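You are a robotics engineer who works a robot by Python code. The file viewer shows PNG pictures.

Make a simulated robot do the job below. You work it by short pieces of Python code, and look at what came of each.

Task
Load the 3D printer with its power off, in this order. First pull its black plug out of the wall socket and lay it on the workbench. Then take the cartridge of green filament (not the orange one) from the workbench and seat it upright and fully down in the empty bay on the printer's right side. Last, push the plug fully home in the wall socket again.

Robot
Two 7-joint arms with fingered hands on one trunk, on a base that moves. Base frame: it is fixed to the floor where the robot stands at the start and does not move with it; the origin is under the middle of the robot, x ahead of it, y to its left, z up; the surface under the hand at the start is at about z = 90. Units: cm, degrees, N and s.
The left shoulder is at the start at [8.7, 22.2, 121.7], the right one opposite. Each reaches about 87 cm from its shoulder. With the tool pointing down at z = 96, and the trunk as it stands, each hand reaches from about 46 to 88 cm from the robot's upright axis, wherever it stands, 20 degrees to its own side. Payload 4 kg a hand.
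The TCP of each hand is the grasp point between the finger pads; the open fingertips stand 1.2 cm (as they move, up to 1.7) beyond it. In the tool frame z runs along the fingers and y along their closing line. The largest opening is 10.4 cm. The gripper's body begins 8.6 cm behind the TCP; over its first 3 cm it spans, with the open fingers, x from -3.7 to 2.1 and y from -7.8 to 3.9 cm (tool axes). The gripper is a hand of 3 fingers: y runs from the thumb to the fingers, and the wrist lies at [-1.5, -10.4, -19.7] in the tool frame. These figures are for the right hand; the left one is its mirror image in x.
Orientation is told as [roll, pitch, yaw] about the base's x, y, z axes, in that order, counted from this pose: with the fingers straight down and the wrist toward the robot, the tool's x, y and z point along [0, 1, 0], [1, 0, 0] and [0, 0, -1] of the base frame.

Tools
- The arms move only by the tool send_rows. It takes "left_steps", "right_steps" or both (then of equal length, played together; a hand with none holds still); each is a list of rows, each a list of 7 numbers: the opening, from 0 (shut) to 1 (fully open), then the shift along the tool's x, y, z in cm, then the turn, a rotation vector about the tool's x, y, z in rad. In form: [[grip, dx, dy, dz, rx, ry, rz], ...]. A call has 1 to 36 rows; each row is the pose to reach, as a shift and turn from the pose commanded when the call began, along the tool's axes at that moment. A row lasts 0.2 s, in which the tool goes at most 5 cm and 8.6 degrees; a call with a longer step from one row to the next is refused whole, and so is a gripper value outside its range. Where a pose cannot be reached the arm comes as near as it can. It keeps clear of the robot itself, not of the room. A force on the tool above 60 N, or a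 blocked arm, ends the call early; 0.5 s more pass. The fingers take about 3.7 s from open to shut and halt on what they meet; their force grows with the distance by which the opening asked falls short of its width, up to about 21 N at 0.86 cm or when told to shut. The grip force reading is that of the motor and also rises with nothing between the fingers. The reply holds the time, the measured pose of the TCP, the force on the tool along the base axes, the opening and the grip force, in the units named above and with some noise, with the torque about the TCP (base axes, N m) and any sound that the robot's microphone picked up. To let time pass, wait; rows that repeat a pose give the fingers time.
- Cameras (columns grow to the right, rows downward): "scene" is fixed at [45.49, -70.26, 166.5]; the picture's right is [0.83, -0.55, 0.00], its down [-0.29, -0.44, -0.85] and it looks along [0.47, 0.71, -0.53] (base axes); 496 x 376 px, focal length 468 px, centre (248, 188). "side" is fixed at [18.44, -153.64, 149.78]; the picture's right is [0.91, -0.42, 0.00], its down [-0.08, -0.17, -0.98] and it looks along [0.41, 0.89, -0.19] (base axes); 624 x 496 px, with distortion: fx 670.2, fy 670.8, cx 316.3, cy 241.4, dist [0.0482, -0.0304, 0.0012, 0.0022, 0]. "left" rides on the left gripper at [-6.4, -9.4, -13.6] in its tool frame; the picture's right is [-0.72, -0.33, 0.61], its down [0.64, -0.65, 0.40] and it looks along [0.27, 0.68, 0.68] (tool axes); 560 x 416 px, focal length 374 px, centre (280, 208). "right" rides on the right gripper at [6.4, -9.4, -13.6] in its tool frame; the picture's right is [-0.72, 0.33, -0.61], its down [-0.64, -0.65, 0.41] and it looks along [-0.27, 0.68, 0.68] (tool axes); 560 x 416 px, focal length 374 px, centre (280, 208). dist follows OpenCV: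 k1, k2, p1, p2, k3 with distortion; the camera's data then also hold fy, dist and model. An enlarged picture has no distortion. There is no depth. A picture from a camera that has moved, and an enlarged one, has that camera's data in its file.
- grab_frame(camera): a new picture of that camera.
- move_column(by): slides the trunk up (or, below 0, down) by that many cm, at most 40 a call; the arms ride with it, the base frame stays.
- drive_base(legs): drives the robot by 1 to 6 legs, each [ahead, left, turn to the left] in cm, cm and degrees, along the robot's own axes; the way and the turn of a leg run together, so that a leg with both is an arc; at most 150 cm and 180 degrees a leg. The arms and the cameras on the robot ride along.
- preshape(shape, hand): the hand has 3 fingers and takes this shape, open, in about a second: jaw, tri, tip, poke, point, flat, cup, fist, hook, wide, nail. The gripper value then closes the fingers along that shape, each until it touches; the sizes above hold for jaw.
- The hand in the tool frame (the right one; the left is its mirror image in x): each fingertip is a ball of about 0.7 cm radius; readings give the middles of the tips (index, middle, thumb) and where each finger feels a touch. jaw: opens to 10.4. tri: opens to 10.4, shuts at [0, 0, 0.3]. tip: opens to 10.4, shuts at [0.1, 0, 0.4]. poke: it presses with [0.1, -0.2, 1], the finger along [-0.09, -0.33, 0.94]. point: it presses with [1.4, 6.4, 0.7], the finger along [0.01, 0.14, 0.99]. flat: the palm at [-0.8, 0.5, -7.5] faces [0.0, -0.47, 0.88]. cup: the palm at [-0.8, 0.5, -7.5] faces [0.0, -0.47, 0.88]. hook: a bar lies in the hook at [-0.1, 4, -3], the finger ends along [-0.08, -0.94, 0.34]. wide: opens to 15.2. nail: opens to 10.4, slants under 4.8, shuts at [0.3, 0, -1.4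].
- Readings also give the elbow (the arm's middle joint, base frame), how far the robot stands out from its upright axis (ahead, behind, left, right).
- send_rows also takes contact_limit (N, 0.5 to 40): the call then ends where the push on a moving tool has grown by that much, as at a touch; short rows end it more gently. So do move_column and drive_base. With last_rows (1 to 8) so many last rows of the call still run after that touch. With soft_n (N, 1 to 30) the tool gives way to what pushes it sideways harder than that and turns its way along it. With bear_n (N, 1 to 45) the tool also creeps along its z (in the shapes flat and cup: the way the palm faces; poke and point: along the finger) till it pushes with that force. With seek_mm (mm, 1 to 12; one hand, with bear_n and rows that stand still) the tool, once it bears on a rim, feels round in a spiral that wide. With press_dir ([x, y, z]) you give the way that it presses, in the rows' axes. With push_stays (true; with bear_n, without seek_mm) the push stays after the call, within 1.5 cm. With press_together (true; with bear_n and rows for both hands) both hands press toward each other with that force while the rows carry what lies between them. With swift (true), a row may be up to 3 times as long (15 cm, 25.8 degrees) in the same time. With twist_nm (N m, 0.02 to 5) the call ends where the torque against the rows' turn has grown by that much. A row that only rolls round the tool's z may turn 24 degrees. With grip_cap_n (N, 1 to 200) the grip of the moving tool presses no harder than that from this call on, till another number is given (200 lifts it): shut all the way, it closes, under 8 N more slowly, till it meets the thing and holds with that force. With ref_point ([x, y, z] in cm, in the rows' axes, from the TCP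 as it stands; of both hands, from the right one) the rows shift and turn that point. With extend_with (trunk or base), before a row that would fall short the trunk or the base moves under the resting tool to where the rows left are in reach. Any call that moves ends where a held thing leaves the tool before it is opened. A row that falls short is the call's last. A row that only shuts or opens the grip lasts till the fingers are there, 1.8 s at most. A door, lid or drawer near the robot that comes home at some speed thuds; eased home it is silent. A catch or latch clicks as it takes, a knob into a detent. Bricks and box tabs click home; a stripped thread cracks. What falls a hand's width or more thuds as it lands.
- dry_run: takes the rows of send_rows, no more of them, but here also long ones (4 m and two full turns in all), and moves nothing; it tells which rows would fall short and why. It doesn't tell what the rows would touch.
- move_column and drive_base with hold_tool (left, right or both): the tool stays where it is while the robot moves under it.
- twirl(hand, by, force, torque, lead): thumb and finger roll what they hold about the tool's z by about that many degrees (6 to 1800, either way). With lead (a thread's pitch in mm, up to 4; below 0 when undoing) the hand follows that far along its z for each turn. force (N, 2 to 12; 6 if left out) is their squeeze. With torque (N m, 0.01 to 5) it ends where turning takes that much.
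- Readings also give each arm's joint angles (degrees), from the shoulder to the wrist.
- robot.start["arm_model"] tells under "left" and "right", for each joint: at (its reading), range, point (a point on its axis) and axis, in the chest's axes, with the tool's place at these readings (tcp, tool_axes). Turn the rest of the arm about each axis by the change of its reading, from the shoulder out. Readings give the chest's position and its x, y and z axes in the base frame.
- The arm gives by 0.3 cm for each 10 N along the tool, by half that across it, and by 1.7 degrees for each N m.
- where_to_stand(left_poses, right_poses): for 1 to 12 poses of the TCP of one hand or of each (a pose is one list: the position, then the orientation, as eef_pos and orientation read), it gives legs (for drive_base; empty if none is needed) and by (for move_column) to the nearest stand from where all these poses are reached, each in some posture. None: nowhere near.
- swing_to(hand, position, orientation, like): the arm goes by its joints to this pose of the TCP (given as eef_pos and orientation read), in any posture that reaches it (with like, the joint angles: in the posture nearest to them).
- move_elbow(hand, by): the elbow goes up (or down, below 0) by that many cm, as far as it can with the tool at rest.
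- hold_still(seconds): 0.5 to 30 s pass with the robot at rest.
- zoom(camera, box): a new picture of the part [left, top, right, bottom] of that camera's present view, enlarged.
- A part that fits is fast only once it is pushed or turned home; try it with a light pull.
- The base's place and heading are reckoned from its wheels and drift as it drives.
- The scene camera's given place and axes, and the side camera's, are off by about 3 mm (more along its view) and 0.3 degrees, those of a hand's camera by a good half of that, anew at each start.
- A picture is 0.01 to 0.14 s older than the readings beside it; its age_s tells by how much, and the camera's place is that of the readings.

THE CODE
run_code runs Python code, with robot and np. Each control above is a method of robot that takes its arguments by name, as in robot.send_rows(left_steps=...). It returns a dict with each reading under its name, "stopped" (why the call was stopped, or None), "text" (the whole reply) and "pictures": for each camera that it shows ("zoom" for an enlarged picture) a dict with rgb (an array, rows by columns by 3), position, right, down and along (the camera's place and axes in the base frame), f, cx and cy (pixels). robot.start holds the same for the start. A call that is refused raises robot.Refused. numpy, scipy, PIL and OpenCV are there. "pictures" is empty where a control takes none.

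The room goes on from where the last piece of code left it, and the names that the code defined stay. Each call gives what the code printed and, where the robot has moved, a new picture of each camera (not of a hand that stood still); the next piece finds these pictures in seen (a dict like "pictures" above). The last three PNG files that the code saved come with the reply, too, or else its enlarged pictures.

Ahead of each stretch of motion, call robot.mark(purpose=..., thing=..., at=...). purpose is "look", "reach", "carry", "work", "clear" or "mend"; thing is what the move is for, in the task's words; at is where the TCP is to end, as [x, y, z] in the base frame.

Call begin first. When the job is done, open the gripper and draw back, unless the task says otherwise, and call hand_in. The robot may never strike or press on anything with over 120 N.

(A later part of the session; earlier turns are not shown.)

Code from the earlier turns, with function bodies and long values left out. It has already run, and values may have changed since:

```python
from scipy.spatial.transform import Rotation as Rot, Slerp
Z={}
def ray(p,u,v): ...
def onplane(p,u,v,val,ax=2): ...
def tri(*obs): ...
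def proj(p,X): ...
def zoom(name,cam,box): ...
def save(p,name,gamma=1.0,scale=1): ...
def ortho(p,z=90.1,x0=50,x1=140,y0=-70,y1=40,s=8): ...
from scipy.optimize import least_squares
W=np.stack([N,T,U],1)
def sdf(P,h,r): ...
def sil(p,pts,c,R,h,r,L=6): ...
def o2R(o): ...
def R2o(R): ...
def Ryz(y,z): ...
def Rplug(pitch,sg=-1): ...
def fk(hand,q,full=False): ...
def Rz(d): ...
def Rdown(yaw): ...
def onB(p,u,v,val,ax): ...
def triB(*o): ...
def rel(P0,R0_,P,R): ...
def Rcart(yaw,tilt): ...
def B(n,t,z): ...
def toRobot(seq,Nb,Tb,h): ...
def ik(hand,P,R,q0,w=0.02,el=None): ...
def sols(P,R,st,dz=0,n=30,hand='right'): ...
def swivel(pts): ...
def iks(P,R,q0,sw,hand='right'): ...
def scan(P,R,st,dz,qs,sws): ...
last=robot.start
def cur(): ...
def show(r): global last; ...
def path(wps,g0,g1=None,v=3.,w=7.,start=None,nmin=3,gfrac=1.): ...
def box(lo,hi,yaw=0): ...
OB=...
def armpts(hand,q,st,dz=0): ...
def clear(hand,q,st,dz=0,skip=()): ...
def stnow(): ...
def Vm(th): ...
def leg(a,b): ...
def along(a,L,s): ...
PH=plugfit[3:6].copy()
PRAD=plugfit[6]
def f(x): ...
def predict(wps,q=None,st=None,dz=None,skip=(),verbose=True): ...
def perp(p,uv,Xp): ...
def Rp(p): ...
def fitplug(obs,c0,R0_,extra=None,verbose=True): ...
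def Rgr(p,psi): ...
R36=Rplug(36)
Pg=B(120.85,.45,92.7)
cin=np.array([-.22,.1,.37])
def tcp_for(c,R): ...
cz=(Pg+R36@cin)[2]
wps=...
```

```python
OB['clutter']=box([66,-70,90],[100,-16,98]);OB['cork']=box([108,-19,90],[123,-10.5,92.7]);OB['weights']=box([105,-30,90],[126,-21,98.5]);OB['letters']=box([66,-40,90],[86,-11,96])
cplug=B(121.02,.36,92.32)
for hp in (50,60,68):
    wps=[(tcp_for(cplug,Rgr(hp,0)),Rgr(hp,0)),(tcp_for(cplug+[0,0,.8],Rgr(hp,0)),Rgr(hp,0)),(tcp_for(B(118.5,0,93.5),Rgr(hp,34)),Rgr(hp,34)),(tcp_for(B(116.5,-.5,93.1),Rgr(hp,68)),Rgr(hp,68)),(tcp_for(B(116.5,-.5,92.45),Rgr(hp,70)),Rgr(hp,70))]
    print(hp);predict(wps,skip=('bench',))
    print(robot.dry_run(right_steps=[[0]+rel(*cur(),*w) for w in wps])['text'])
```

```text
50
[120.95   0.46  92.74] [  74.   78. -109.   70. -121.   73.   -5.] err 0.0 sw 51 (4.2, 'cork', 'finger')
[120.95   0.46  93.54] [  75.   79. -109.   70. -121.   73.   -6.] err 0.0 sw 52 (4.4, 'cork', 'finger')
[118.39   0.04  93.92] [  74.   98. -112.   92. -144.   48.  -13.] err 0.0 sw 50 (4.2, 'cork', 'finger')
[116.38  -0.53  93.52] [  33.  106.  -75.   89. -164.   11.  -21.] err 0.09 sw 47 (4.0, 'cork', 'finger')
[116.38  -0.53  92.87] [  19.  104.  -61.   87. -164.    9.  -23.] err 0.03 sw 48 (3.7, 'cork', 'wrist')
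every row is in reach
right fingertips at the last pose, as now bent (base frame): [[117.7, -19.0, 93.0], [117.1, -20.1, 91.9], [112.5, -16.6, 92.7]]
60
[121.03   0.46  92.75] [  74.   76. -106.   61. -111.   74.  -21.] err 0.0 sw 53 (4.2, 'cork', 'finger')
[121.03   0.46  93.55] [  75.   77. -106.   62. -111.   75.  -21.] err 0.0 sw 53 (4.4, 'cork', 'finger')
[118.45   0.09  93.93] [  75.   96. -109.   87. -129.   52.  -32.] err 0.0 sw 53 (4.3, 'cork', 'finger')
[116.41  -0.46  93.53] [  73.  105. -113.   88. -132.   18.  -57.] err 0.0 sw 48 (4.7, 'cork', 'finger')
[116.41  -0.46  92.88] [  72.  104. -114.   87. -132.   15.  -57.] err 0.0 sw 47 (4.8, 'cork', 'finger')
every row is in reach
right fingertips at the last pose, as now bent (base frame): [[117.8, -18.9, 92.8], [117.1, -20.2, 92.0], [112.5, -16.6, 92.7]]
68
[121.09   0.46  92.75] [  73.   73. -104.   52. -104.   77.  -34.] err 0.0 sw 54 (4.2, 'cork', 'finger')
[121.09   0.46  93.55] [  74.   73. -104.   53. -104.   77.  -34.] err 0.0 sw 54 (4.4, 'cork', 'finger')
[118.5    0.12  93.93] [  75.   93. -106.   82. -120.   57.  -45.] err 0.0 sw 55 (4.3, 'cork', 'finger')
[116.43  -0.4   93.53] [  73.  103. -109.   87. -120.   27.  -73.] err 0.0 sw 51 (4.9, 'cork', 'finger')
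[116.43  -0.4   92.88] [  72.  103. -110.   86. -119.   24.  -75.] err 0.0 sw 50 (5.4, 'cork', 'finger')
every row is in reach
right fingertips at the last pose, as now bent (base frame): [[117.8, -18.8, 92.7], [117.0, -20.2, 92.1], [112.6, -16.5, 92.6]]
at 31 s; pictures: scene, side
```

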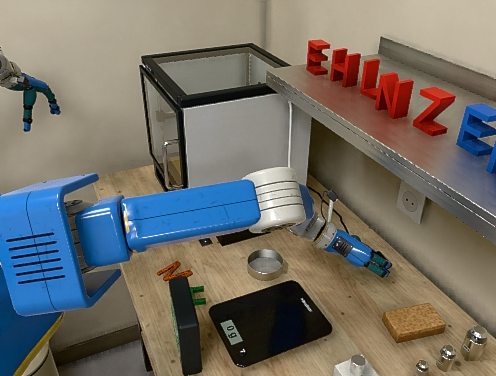

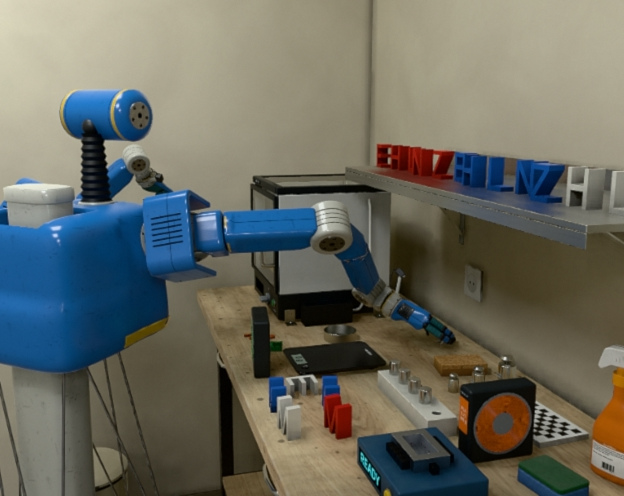

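```python
hp=68
robot.mark(purpose='mend',thing='black plug',at=[float(a) for a in wps[0][0]])
show(robot.send_rows(right_steps=path([wps[0]],.40,.47,w=5,gfrac=.4)))
zoom('l_r','right',[100,180,400,416]);zoom('l_sc','scene',[315,200,440,300]);zoom('l_sd','side',[385,290,480,367])
save(Z['l_r'],'a.png',.5,2);save(Z['l_sc'],'b.png',.6,2);save(Z['l_sd'],'c.png',.6,2)
```

```text
stopped None t 33.0 | TCP base [119.81 -18.08  92.67] bench [121.17   0.25  92.67] ori [22.0, -0.1, -98.8]
 F bench [-0.81 -0.02 -0.9 ] M [-0.01 -0.02  0.03] width 4.65 grip 0.1 tips [[0.62, 3.09, 0.4], [-1.1, 3.15, 0.37], [-0.01, -3.14, 0.35]]
 q [73.7, 73.5, -104.9, 53.9, -104.1, 76.5, -32.2] elbow [ 86.02  -3.93 123.29] base [32.55, 2.92, 38.6] chest [33.38, 2.87, 120.55]
  right joints allow a turn about the tool's z of : [30.0, -90.0]
at 33 s; pictures: scene, right, side, a.png, b.png, c.png
```

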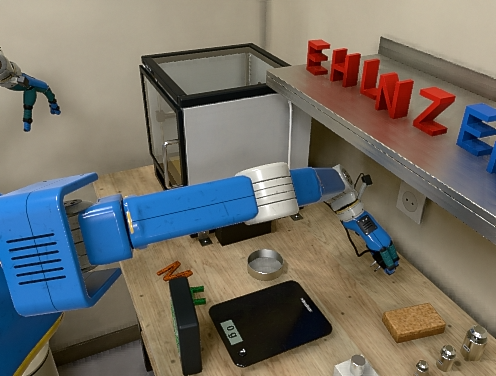

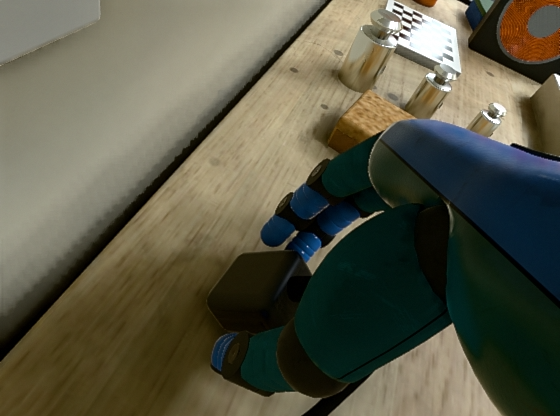

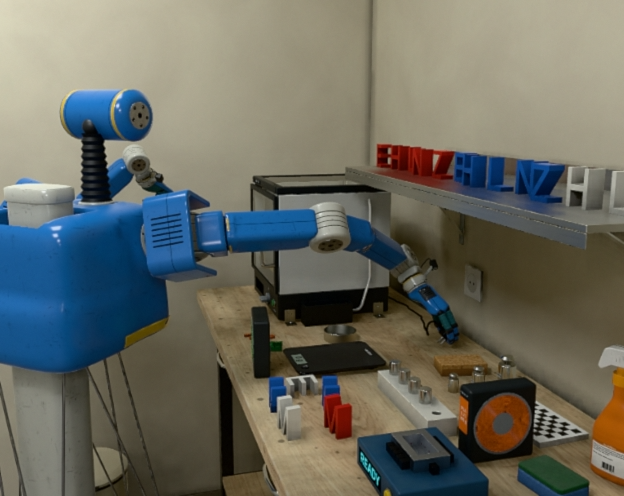

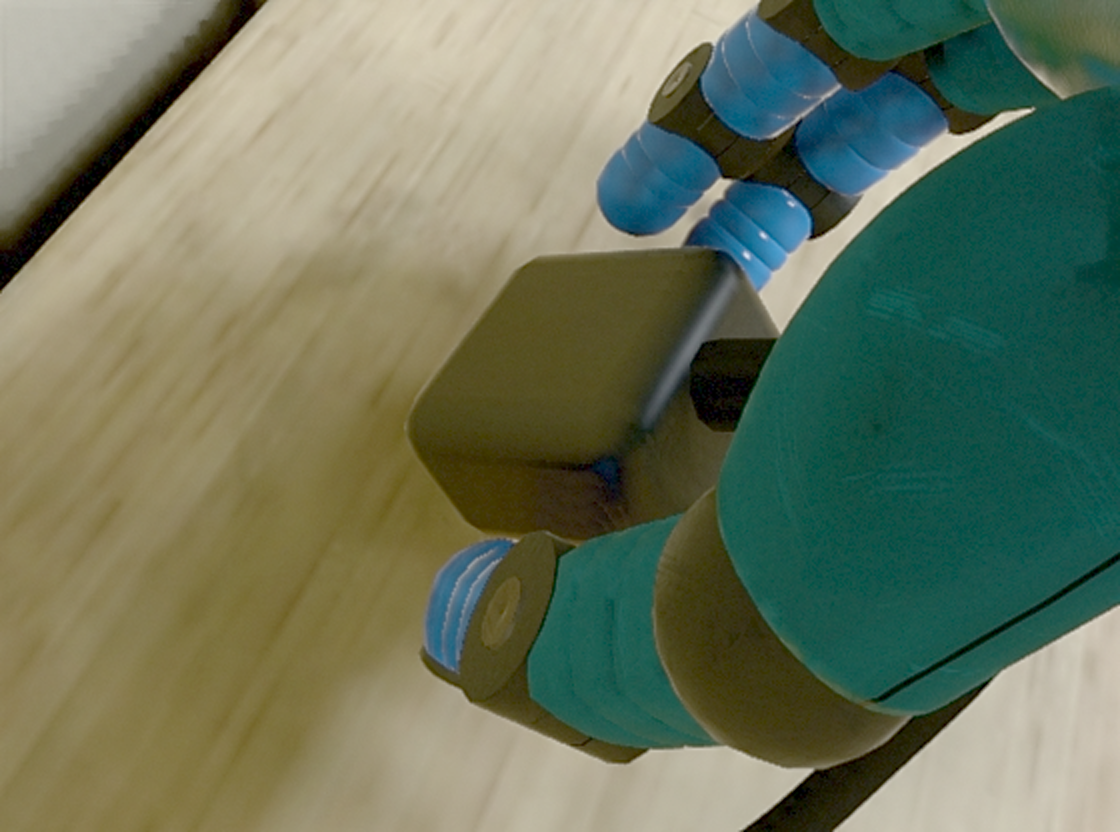

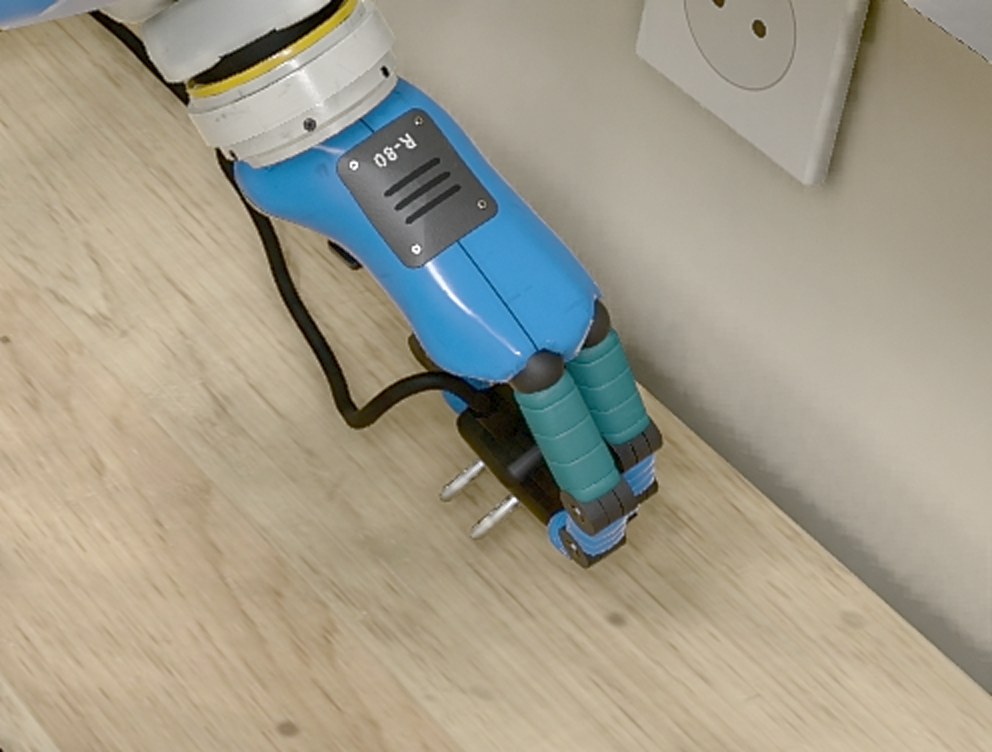

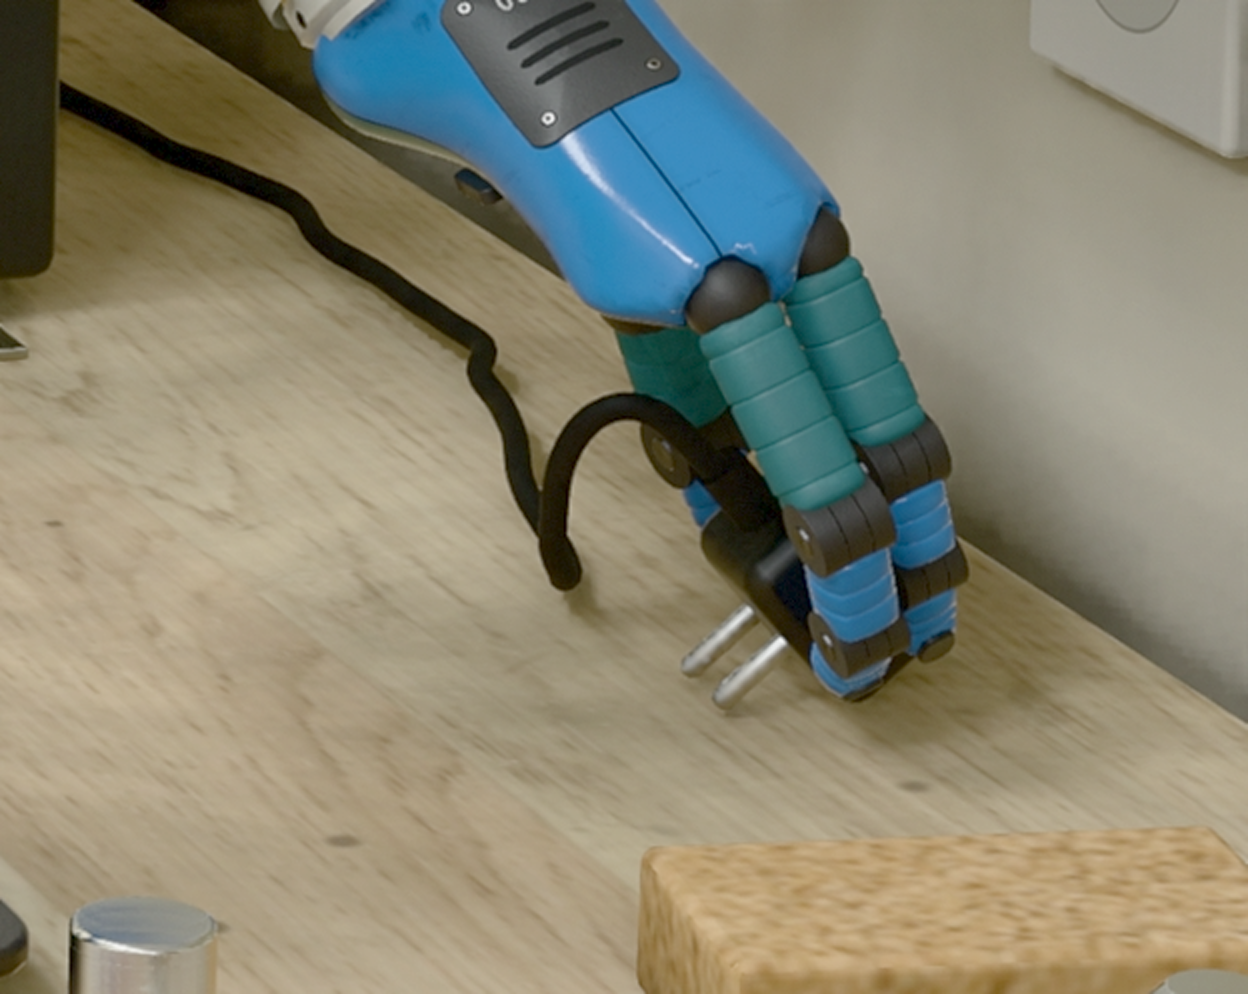

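```python
P,R=cur();cz=(P+R@cin)[2]
def wp(n,t,dz,psi): Rr_=Rgr(68,psi);return (tcp_for(B(n,t,cz+dz),Rr_),Rr_)
wps=[wp(121.1,.4,.7,2),wp(120.8,1.3,1.0,40),wp(120.3,2.4,.7,78),wp(120.3,2.4,.15,80)]
q=predict(wps,skip=('bench',))
robot.mark(purpose='mend',thing='black plug',at=[float(a) for a in wps[-1][0]])
show(robot.send_rows(right_steps=[[0,0,-.15,0,0,0,0]],grip_cap_n=10))
if last['right_width']>2.7:
    show(robot.send_rows(right_steps=path(wps,0,v=.6,w=5.5)))
zoom('l_r','right',[100,180,400,416]);zoom('l_sc','scene',[315,200,440,300]);zoom('l_sd','side',[385,290,480,367])
save(Z['l_r'],'a.png',.5,2);save(Z['l_sc'],'b.png',.6,2);save(Z['l_sd'],'c.png',.6,2)
```

```text
[121.16   0.5   93.37] [  74.   74. -105.   54. -105.   76.  -35.] err 0.0 sw 54 (4.4, 'cork', 'finger')
[120.79   1.42  93.67] [  75.   90. -107.   76. -118.   50.  -52.] err 0.0 sw 54 (4.2, 'wall', 'finger')
[120.22   2.48  93.37] [  70.   96. -107.   73.  -92.   19. -107.] err 0.01 sw 50 (2.8, 'wall', 'finger')
[120.21   2.48  92.82] [  68.   95. -106.   72.  -87.   18. -113.] err 0.0 sw 49 (2.8, 'wall', 'finger')
stopped None t 33.7 | TCP base [119.69 -17.86  92.75] bench [121.01   0.45  92.75] ori [22.1, -0.2, -98.8]
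 F bench [0.53 0.49 0.5 ] M [-0.04 -0.02 -0.02] width 3.01 grip 2.1 tips [[0.63, 2.41, 0.38], [-1.12, 2.32, 0.49], [-0.02, -2.5, 0.39]]
 q [73.7, 73.4, -104.9, 54.0, -104.2, 76.5, -32.0] elbow [ 86.33  -3.75 123.27] base [32.55, 2.92, 38.6] chest [33.38, 2.87, 120.55]
  right_touch : [[0.59, 1.83, 0.44], [-1.07, 1.68, 0.48], [-0.06, -1.87, 0.26]]
  right joints allow a turn about the tool's z of : [30.0, -90.0]
stopped None t 38.2 | TCP base [119.46 -15.59  92.82] bench [120.44   2.66  92.82] ori [21.9, 0.4, -19.0]
 F bench [ 0.1   1.33 -1.1 ] M [ 0.03  0.   -0.09] width 3.1 grip 10.1 tips [[0.73, 2.29, 0.36], [-1.13, 2.02, 0.38], [0.11, -2.39, 0.27]]
 q [70.5, 95.1, -108.6, 72.6, -88.7, 17.2, -110.8] elbow [ 82.94 -14.84 127.22] base [32.55, 2.92, 38.6] chest [33.39, 2.85, 120.53]
  right_touch : [[0.67, 1.81, 0.42], [-1.04, 1.64, 0.38], [0.08, -1.86, 0.26]]
  right joints allow a turn about the tool's z of : [80.0, 0.0]
at 38 s; pictures: scene, right, side, a.png, b.png, c.png
```

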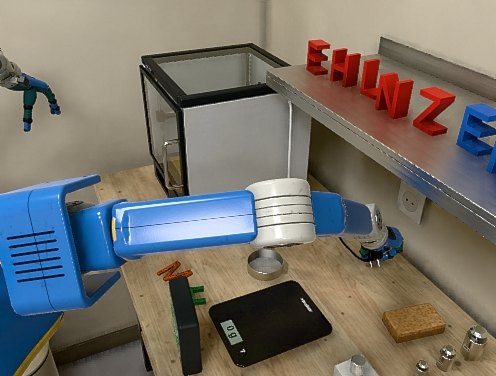

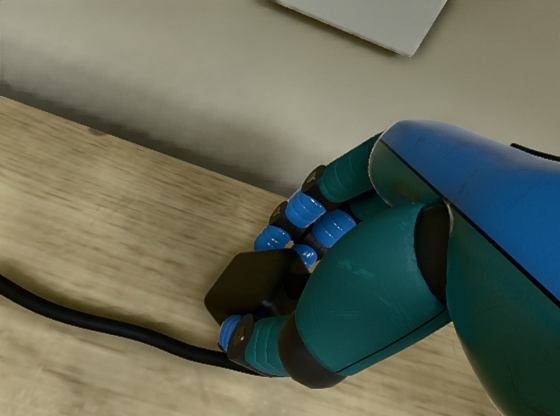

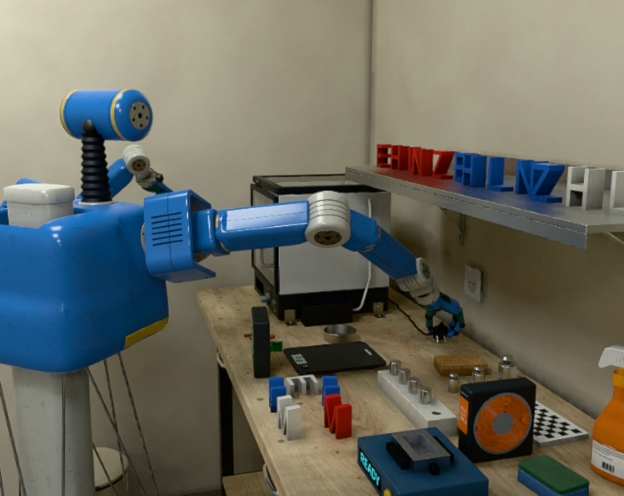

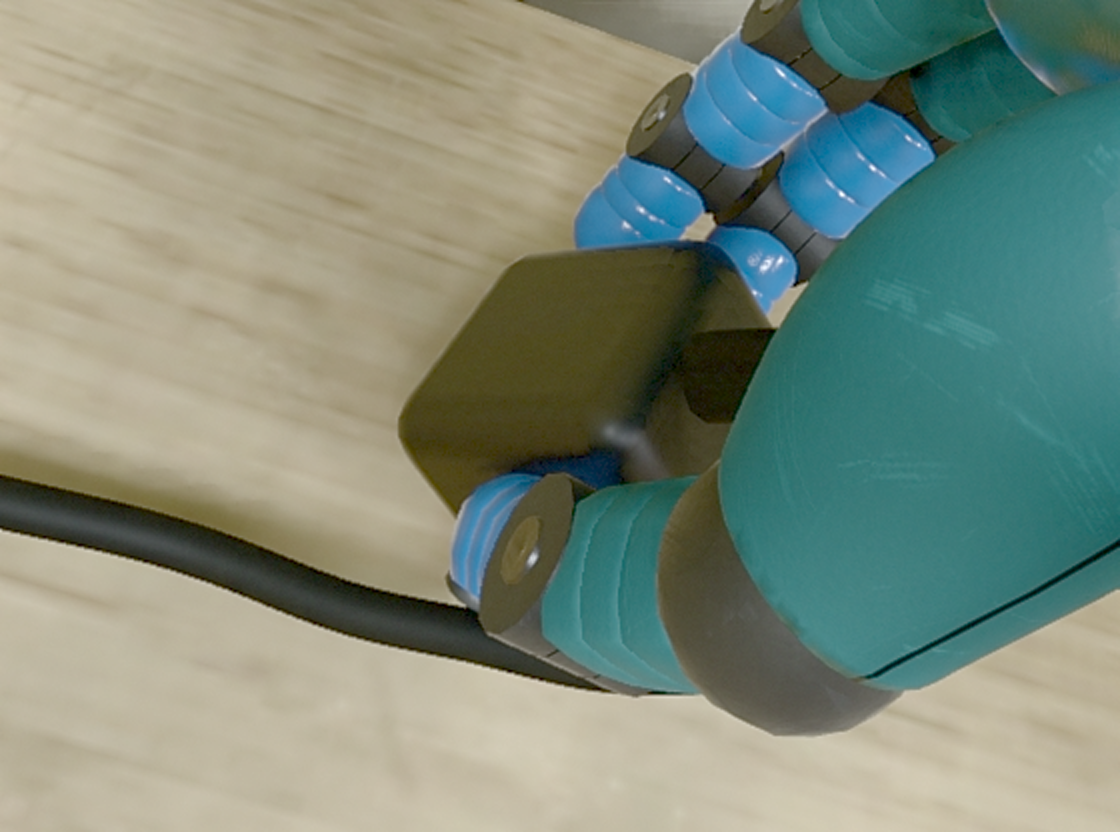

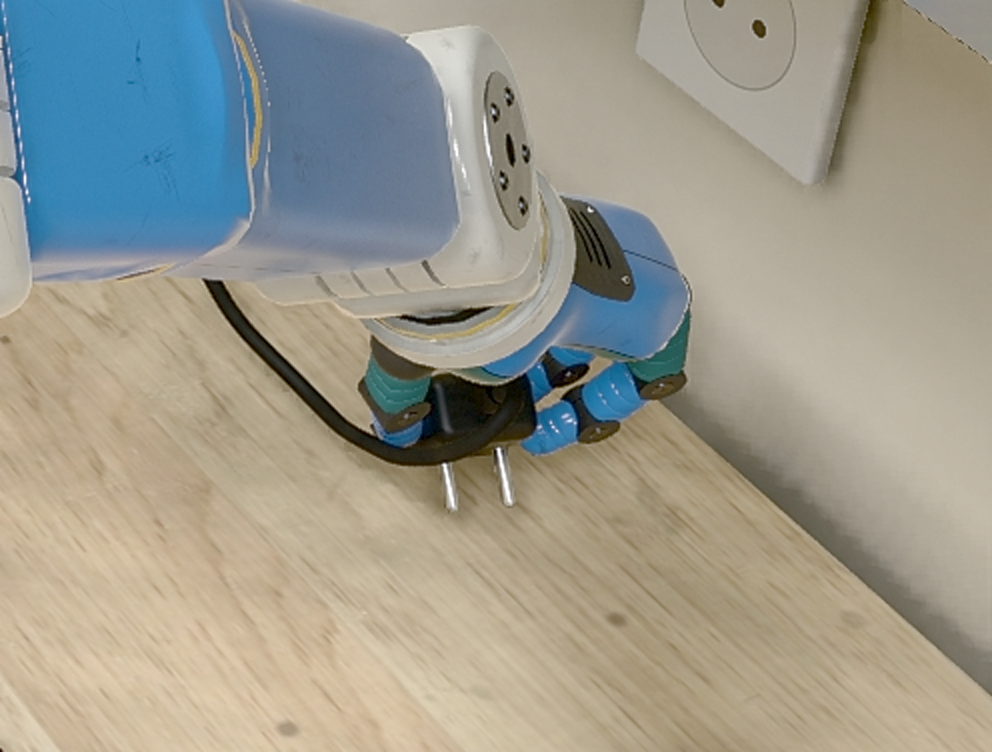

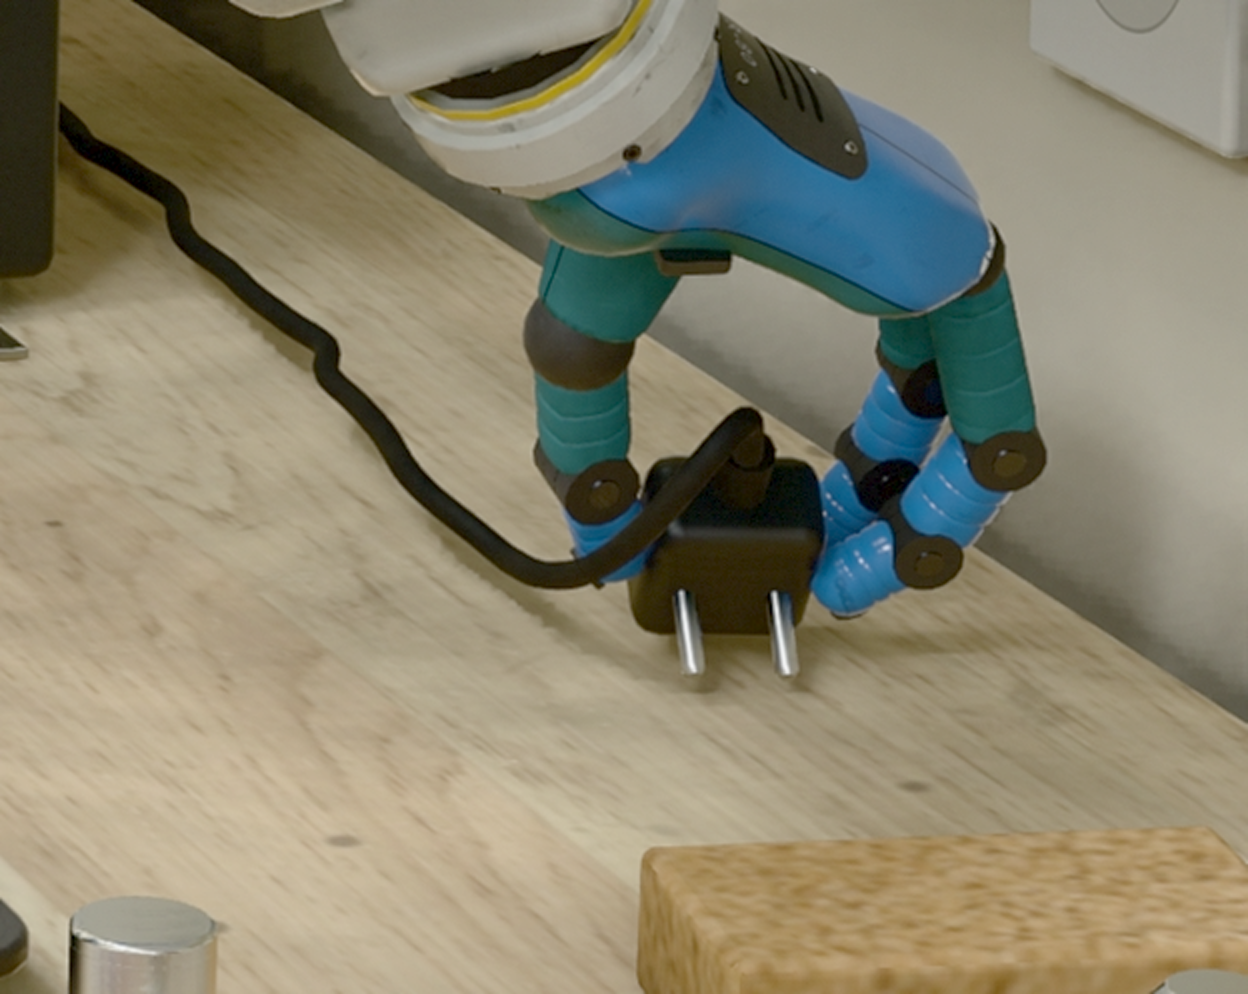

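```python
P,R=cur()
robot.mark(purpose='mend',thing='black plug',at=[float(a) for a in P-[0,0,.15]])
r_=[0]+rel(P,R,P-[0,0,.15],R)
show(robot.send_rows(right_steps=[r_]*4,grip_cap_n=2))
zoom('l_r','right',[100,180,400,416]);zoom('l_sc','scene',[315,200,440,300]);zoom('l_sd','side',[385,290,480,367])
save(Z['l_r'],'a.png',.5,2);save(Z['l_sc'],'b.png',.6,2);save(Z['l_sd'],'c.png',.6,2)
```

```text
stopped None t 39.4 | TCP base [119.35 -15.76  92.74] bench [120.36   2.47  92.74] ori [21.9, 0.4, -19.0]
 F bench [-0.07  1.1   0.6 ] M [-0.   -0.04 -0.06] width 3.01 grip 2.6 tips [[0.73, 2.29, 0.36], [-1.08, 2.14, 0.38], [0.08, -2.46, 0.31]]
 q [70.3, 95.0, -108.7, 72.5, -88.8, 17.0, -110.5] elbow [ 82.87 -15.14 127.12] base [32.55, 2.92, 38.6] chest [33.37, 2.85, 120.53]
  left_mean force : [-0.02, -0.05, -0.08]
  right_mean force : [0.37, 1.36, -0.54]
  right_touch : [[0.74, 1.86, 0.5], [-1.18, 1.61, 0.51], [0.07, -1.9, 0.25]]
  right joints allow a turn about the tool's z of : [80.0, 0.0]
at 39 s; pictures: scene, side, a.png, b.png, c.png
```

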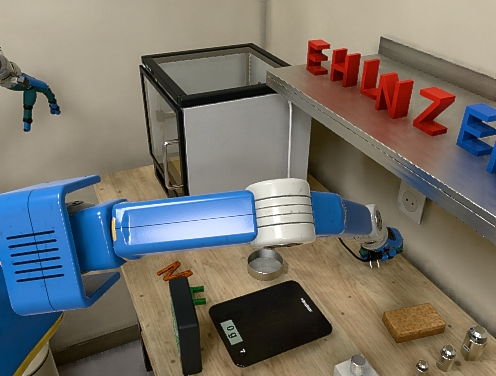

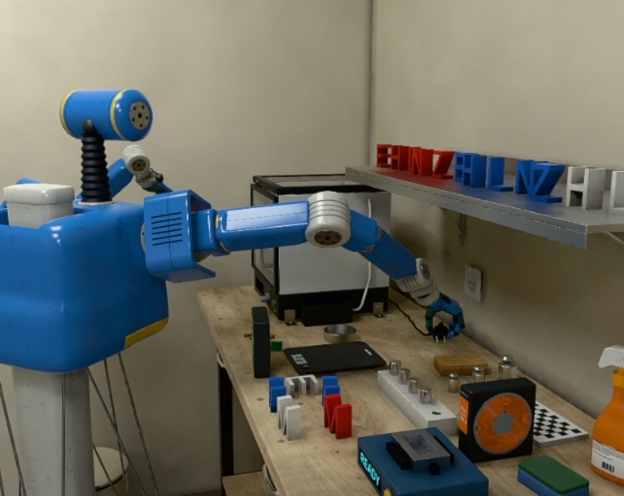

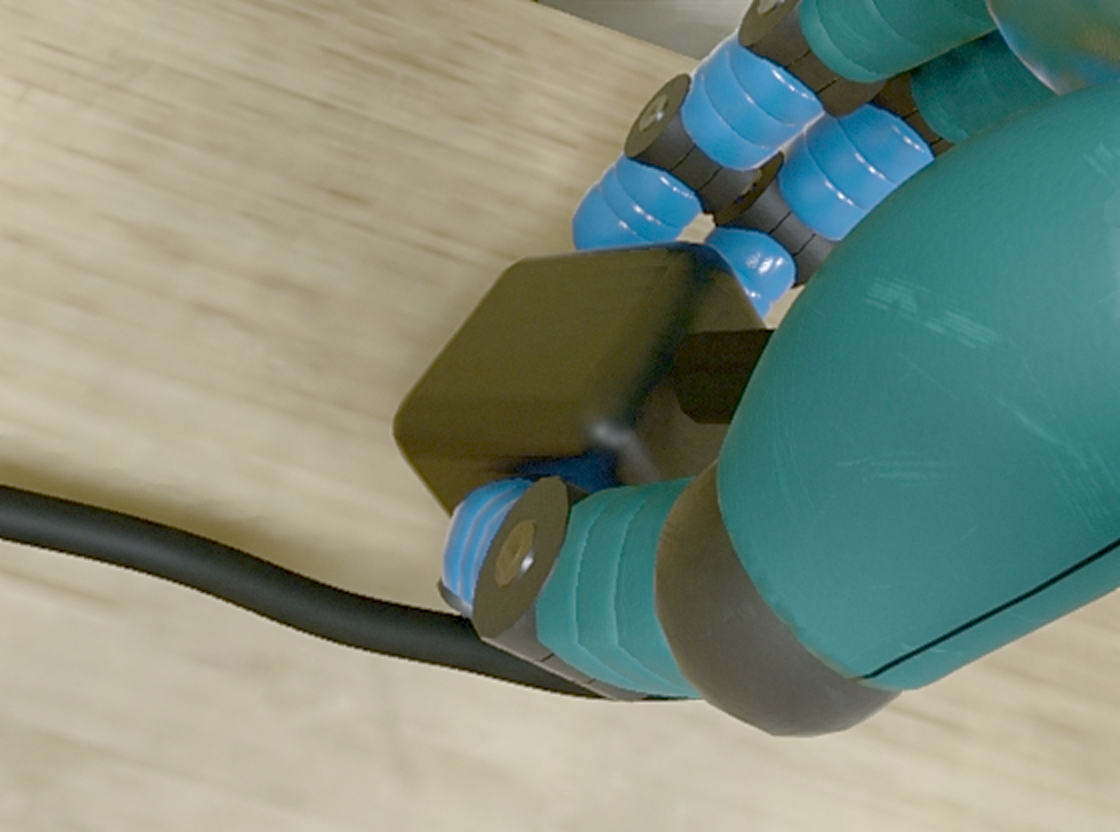

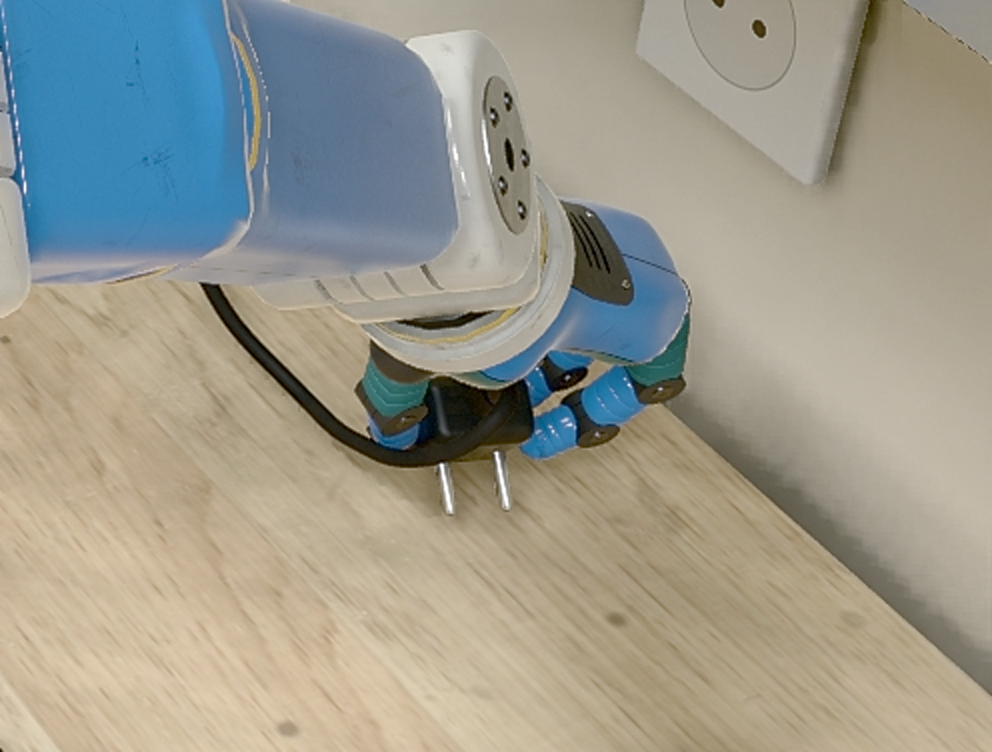

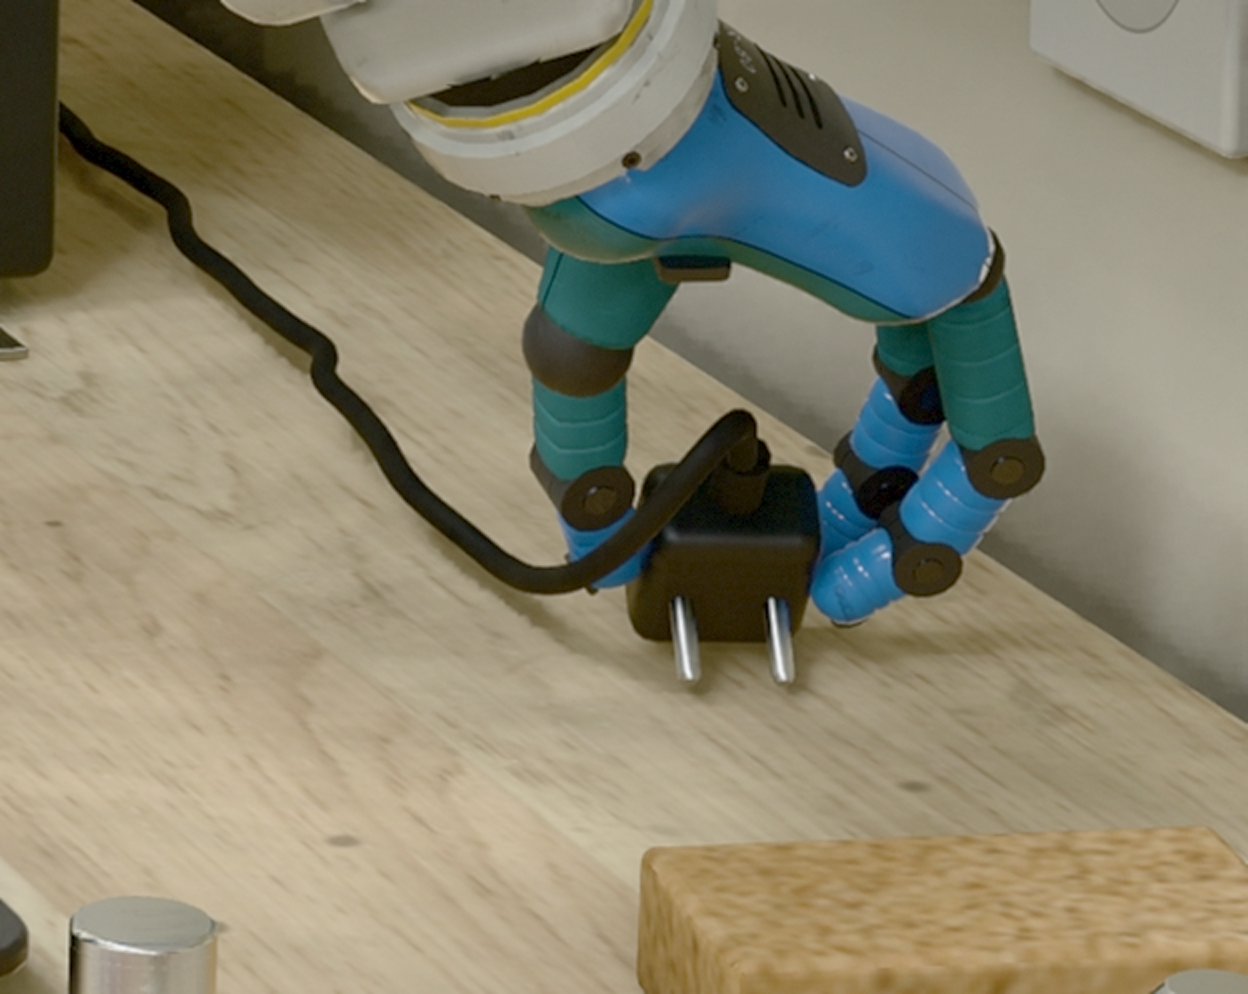

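```python
P,R=cur()
rows=path([(P+B(-.2,1.5,.35),R),(P+B(-.4,3,0),R)],0,v=.7)
robot.mark(purpose='mend',thing='black plug',at=[float(a) for a in P+B(-.4,3,0)])
show(robot.send_rows(right_steps=rows+rows[-1:]*4,grip_cap_n=5))
zoom('l_r','right',[100,180,400,416]);zoom('l_sc','scene',[300,180,440,300]);zoom('l_sd','side',[380,285,480,367])
save(Z['l_r'],'a.png',.5,2);save(Z['l_sc'],'b.png',.6,2);save(Z['l_sd'],'c.png',.6,2)
```

```text
stopped None t 42.1 | TCP base [119.33 -12.62  92.73] bench [119.87   5.58  92.73] ori [21.9, 0.4, -19.0]
 F bench [-0.82  0.08  0.2 ] M [-0.01  0.03  0.  ] width 2.88 grip 5.2 tips [[0.73, 2.29, 0.36], [-1.03, 2.08, 0.41], [0.08, -2.46, 0.31]]
 q [72.2, 93.3, -108.6, 74.4, -98.3, 19.3, -100.2] elbow [ 83.28 -13.7  127.13] base [32.55, 2.92, 38.6] chest [33.37, 2.81, 120.53]
  left_mean force : [-0.05, -0.16, -0.07]
  right_mean force : [0.26, -0.19, -0.01]
  right_touch : [[0.66, 1.69, 0.56], [-0.98, 1.58, 0.35], [0.06, -1.87, 0.27]]
  right joints allow a turn about the tool's z of : [80.0, -10.0]
at 42 s; pictures: scene, right, side, a.png, b.png, c.png
```

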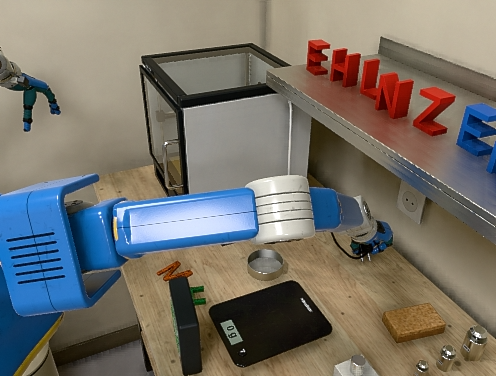

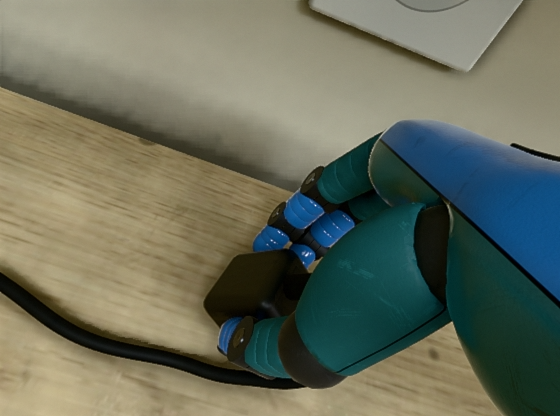

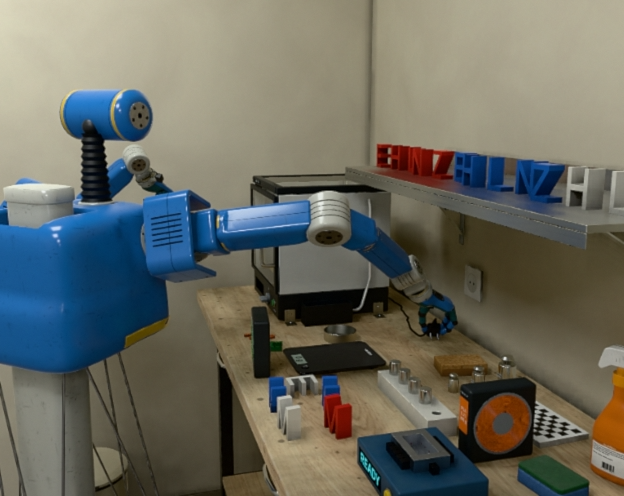

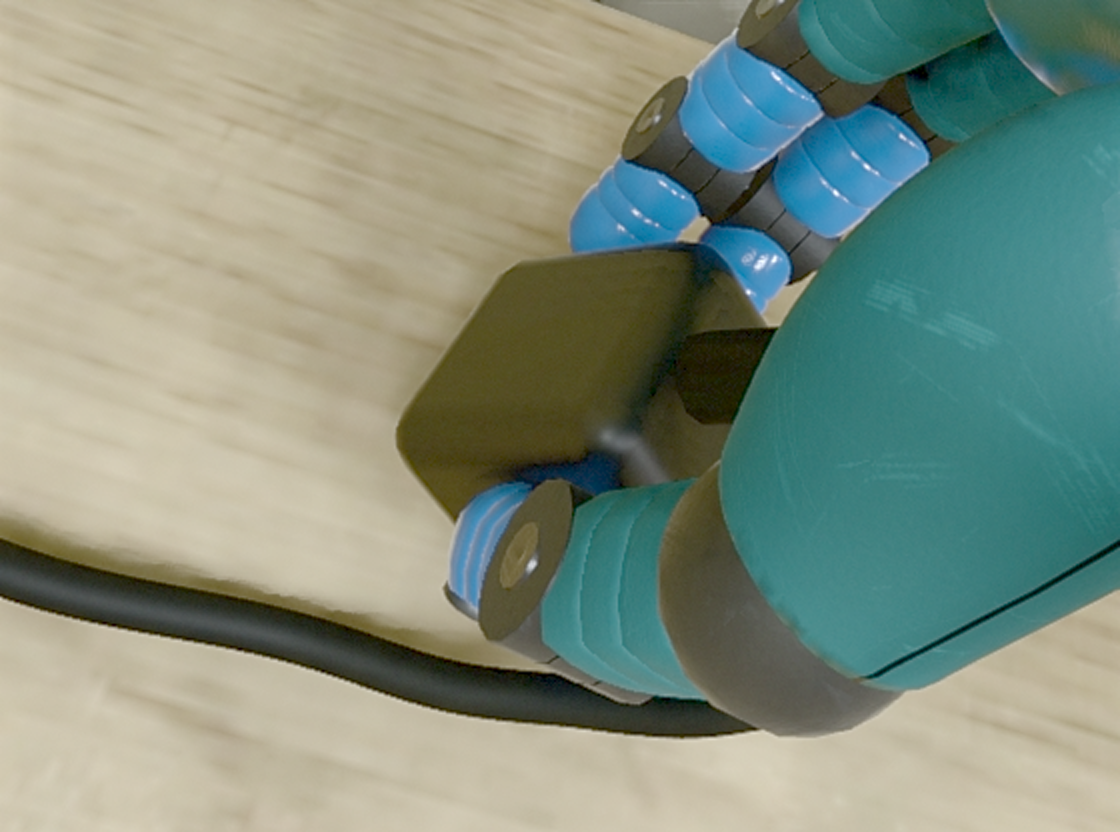

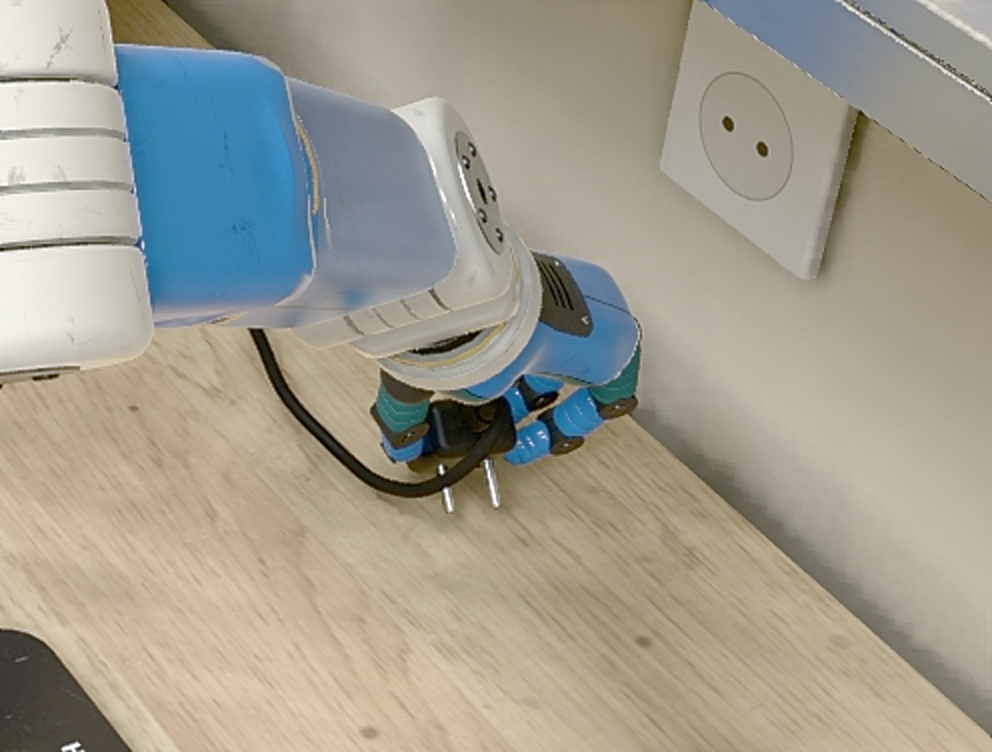

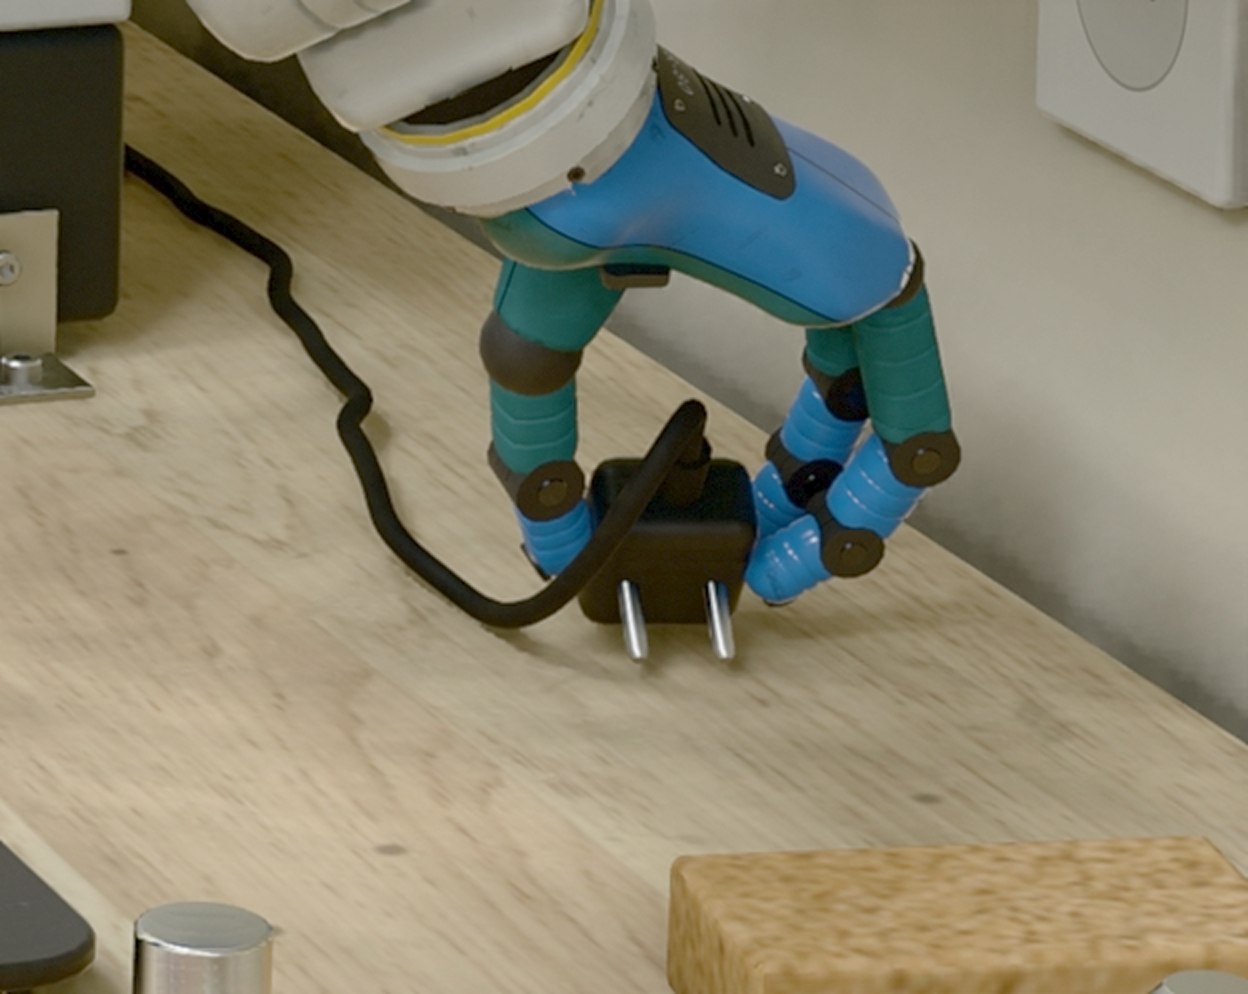

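```python
robot.mark(purpose='clear',thing='black plug',at=[float(a) for a in cur()[0]])
show(robot.send_rows(right_steps=[[g,0,0,0,0,0,0] for g in (.33,.39,.39)]))
zoom('l_r','right',[100,180,400,416]);zoom('l_sc','scene',[300,180,440,300]);zoom('l_sd','side',[380,285,480,367])
save(Z['l_r'],'a.png',.5,2);save(Z['l_sc'],'b.png',.6,2);save(Z['l_sd'],'c.png',.6,2)
```

```text
stopped None t 43.5 | TCP base [119.32 -12.62  92.72] bench [119.86   5.57  92.72] ori [21.9, 0.4, -18.9]
 F bench [ 0.5  -0.63  0.2 ] M [-0.02 -0.01 -0.01] width 4.01 grip 0.1 tips [[0.49, 2.91, 0.4], [-1.06, 2.65, 0.38], [0.07, -3.0, 0.38]]
 q [72.2, 93.3, -108.6, 74.5, -98.2, 19.3, -100.3] elbow [ 83.28 -13.7  127.13] base [32.55, 2.92, 38.6] chest [33.37, 2.82, 120.53]
  left_mean force : [0.18, 0.11, -0.02]
  right_mean force : [0.28, -0.21, -0.01]
  right_touch : [[0.78, 2.35, 0.54], None, None]
  right joints allow a turn about the tool's z of : [80.0, -10.0]
at 44 s; pictures: scene, right, side, a.png, b.png, c.png
```

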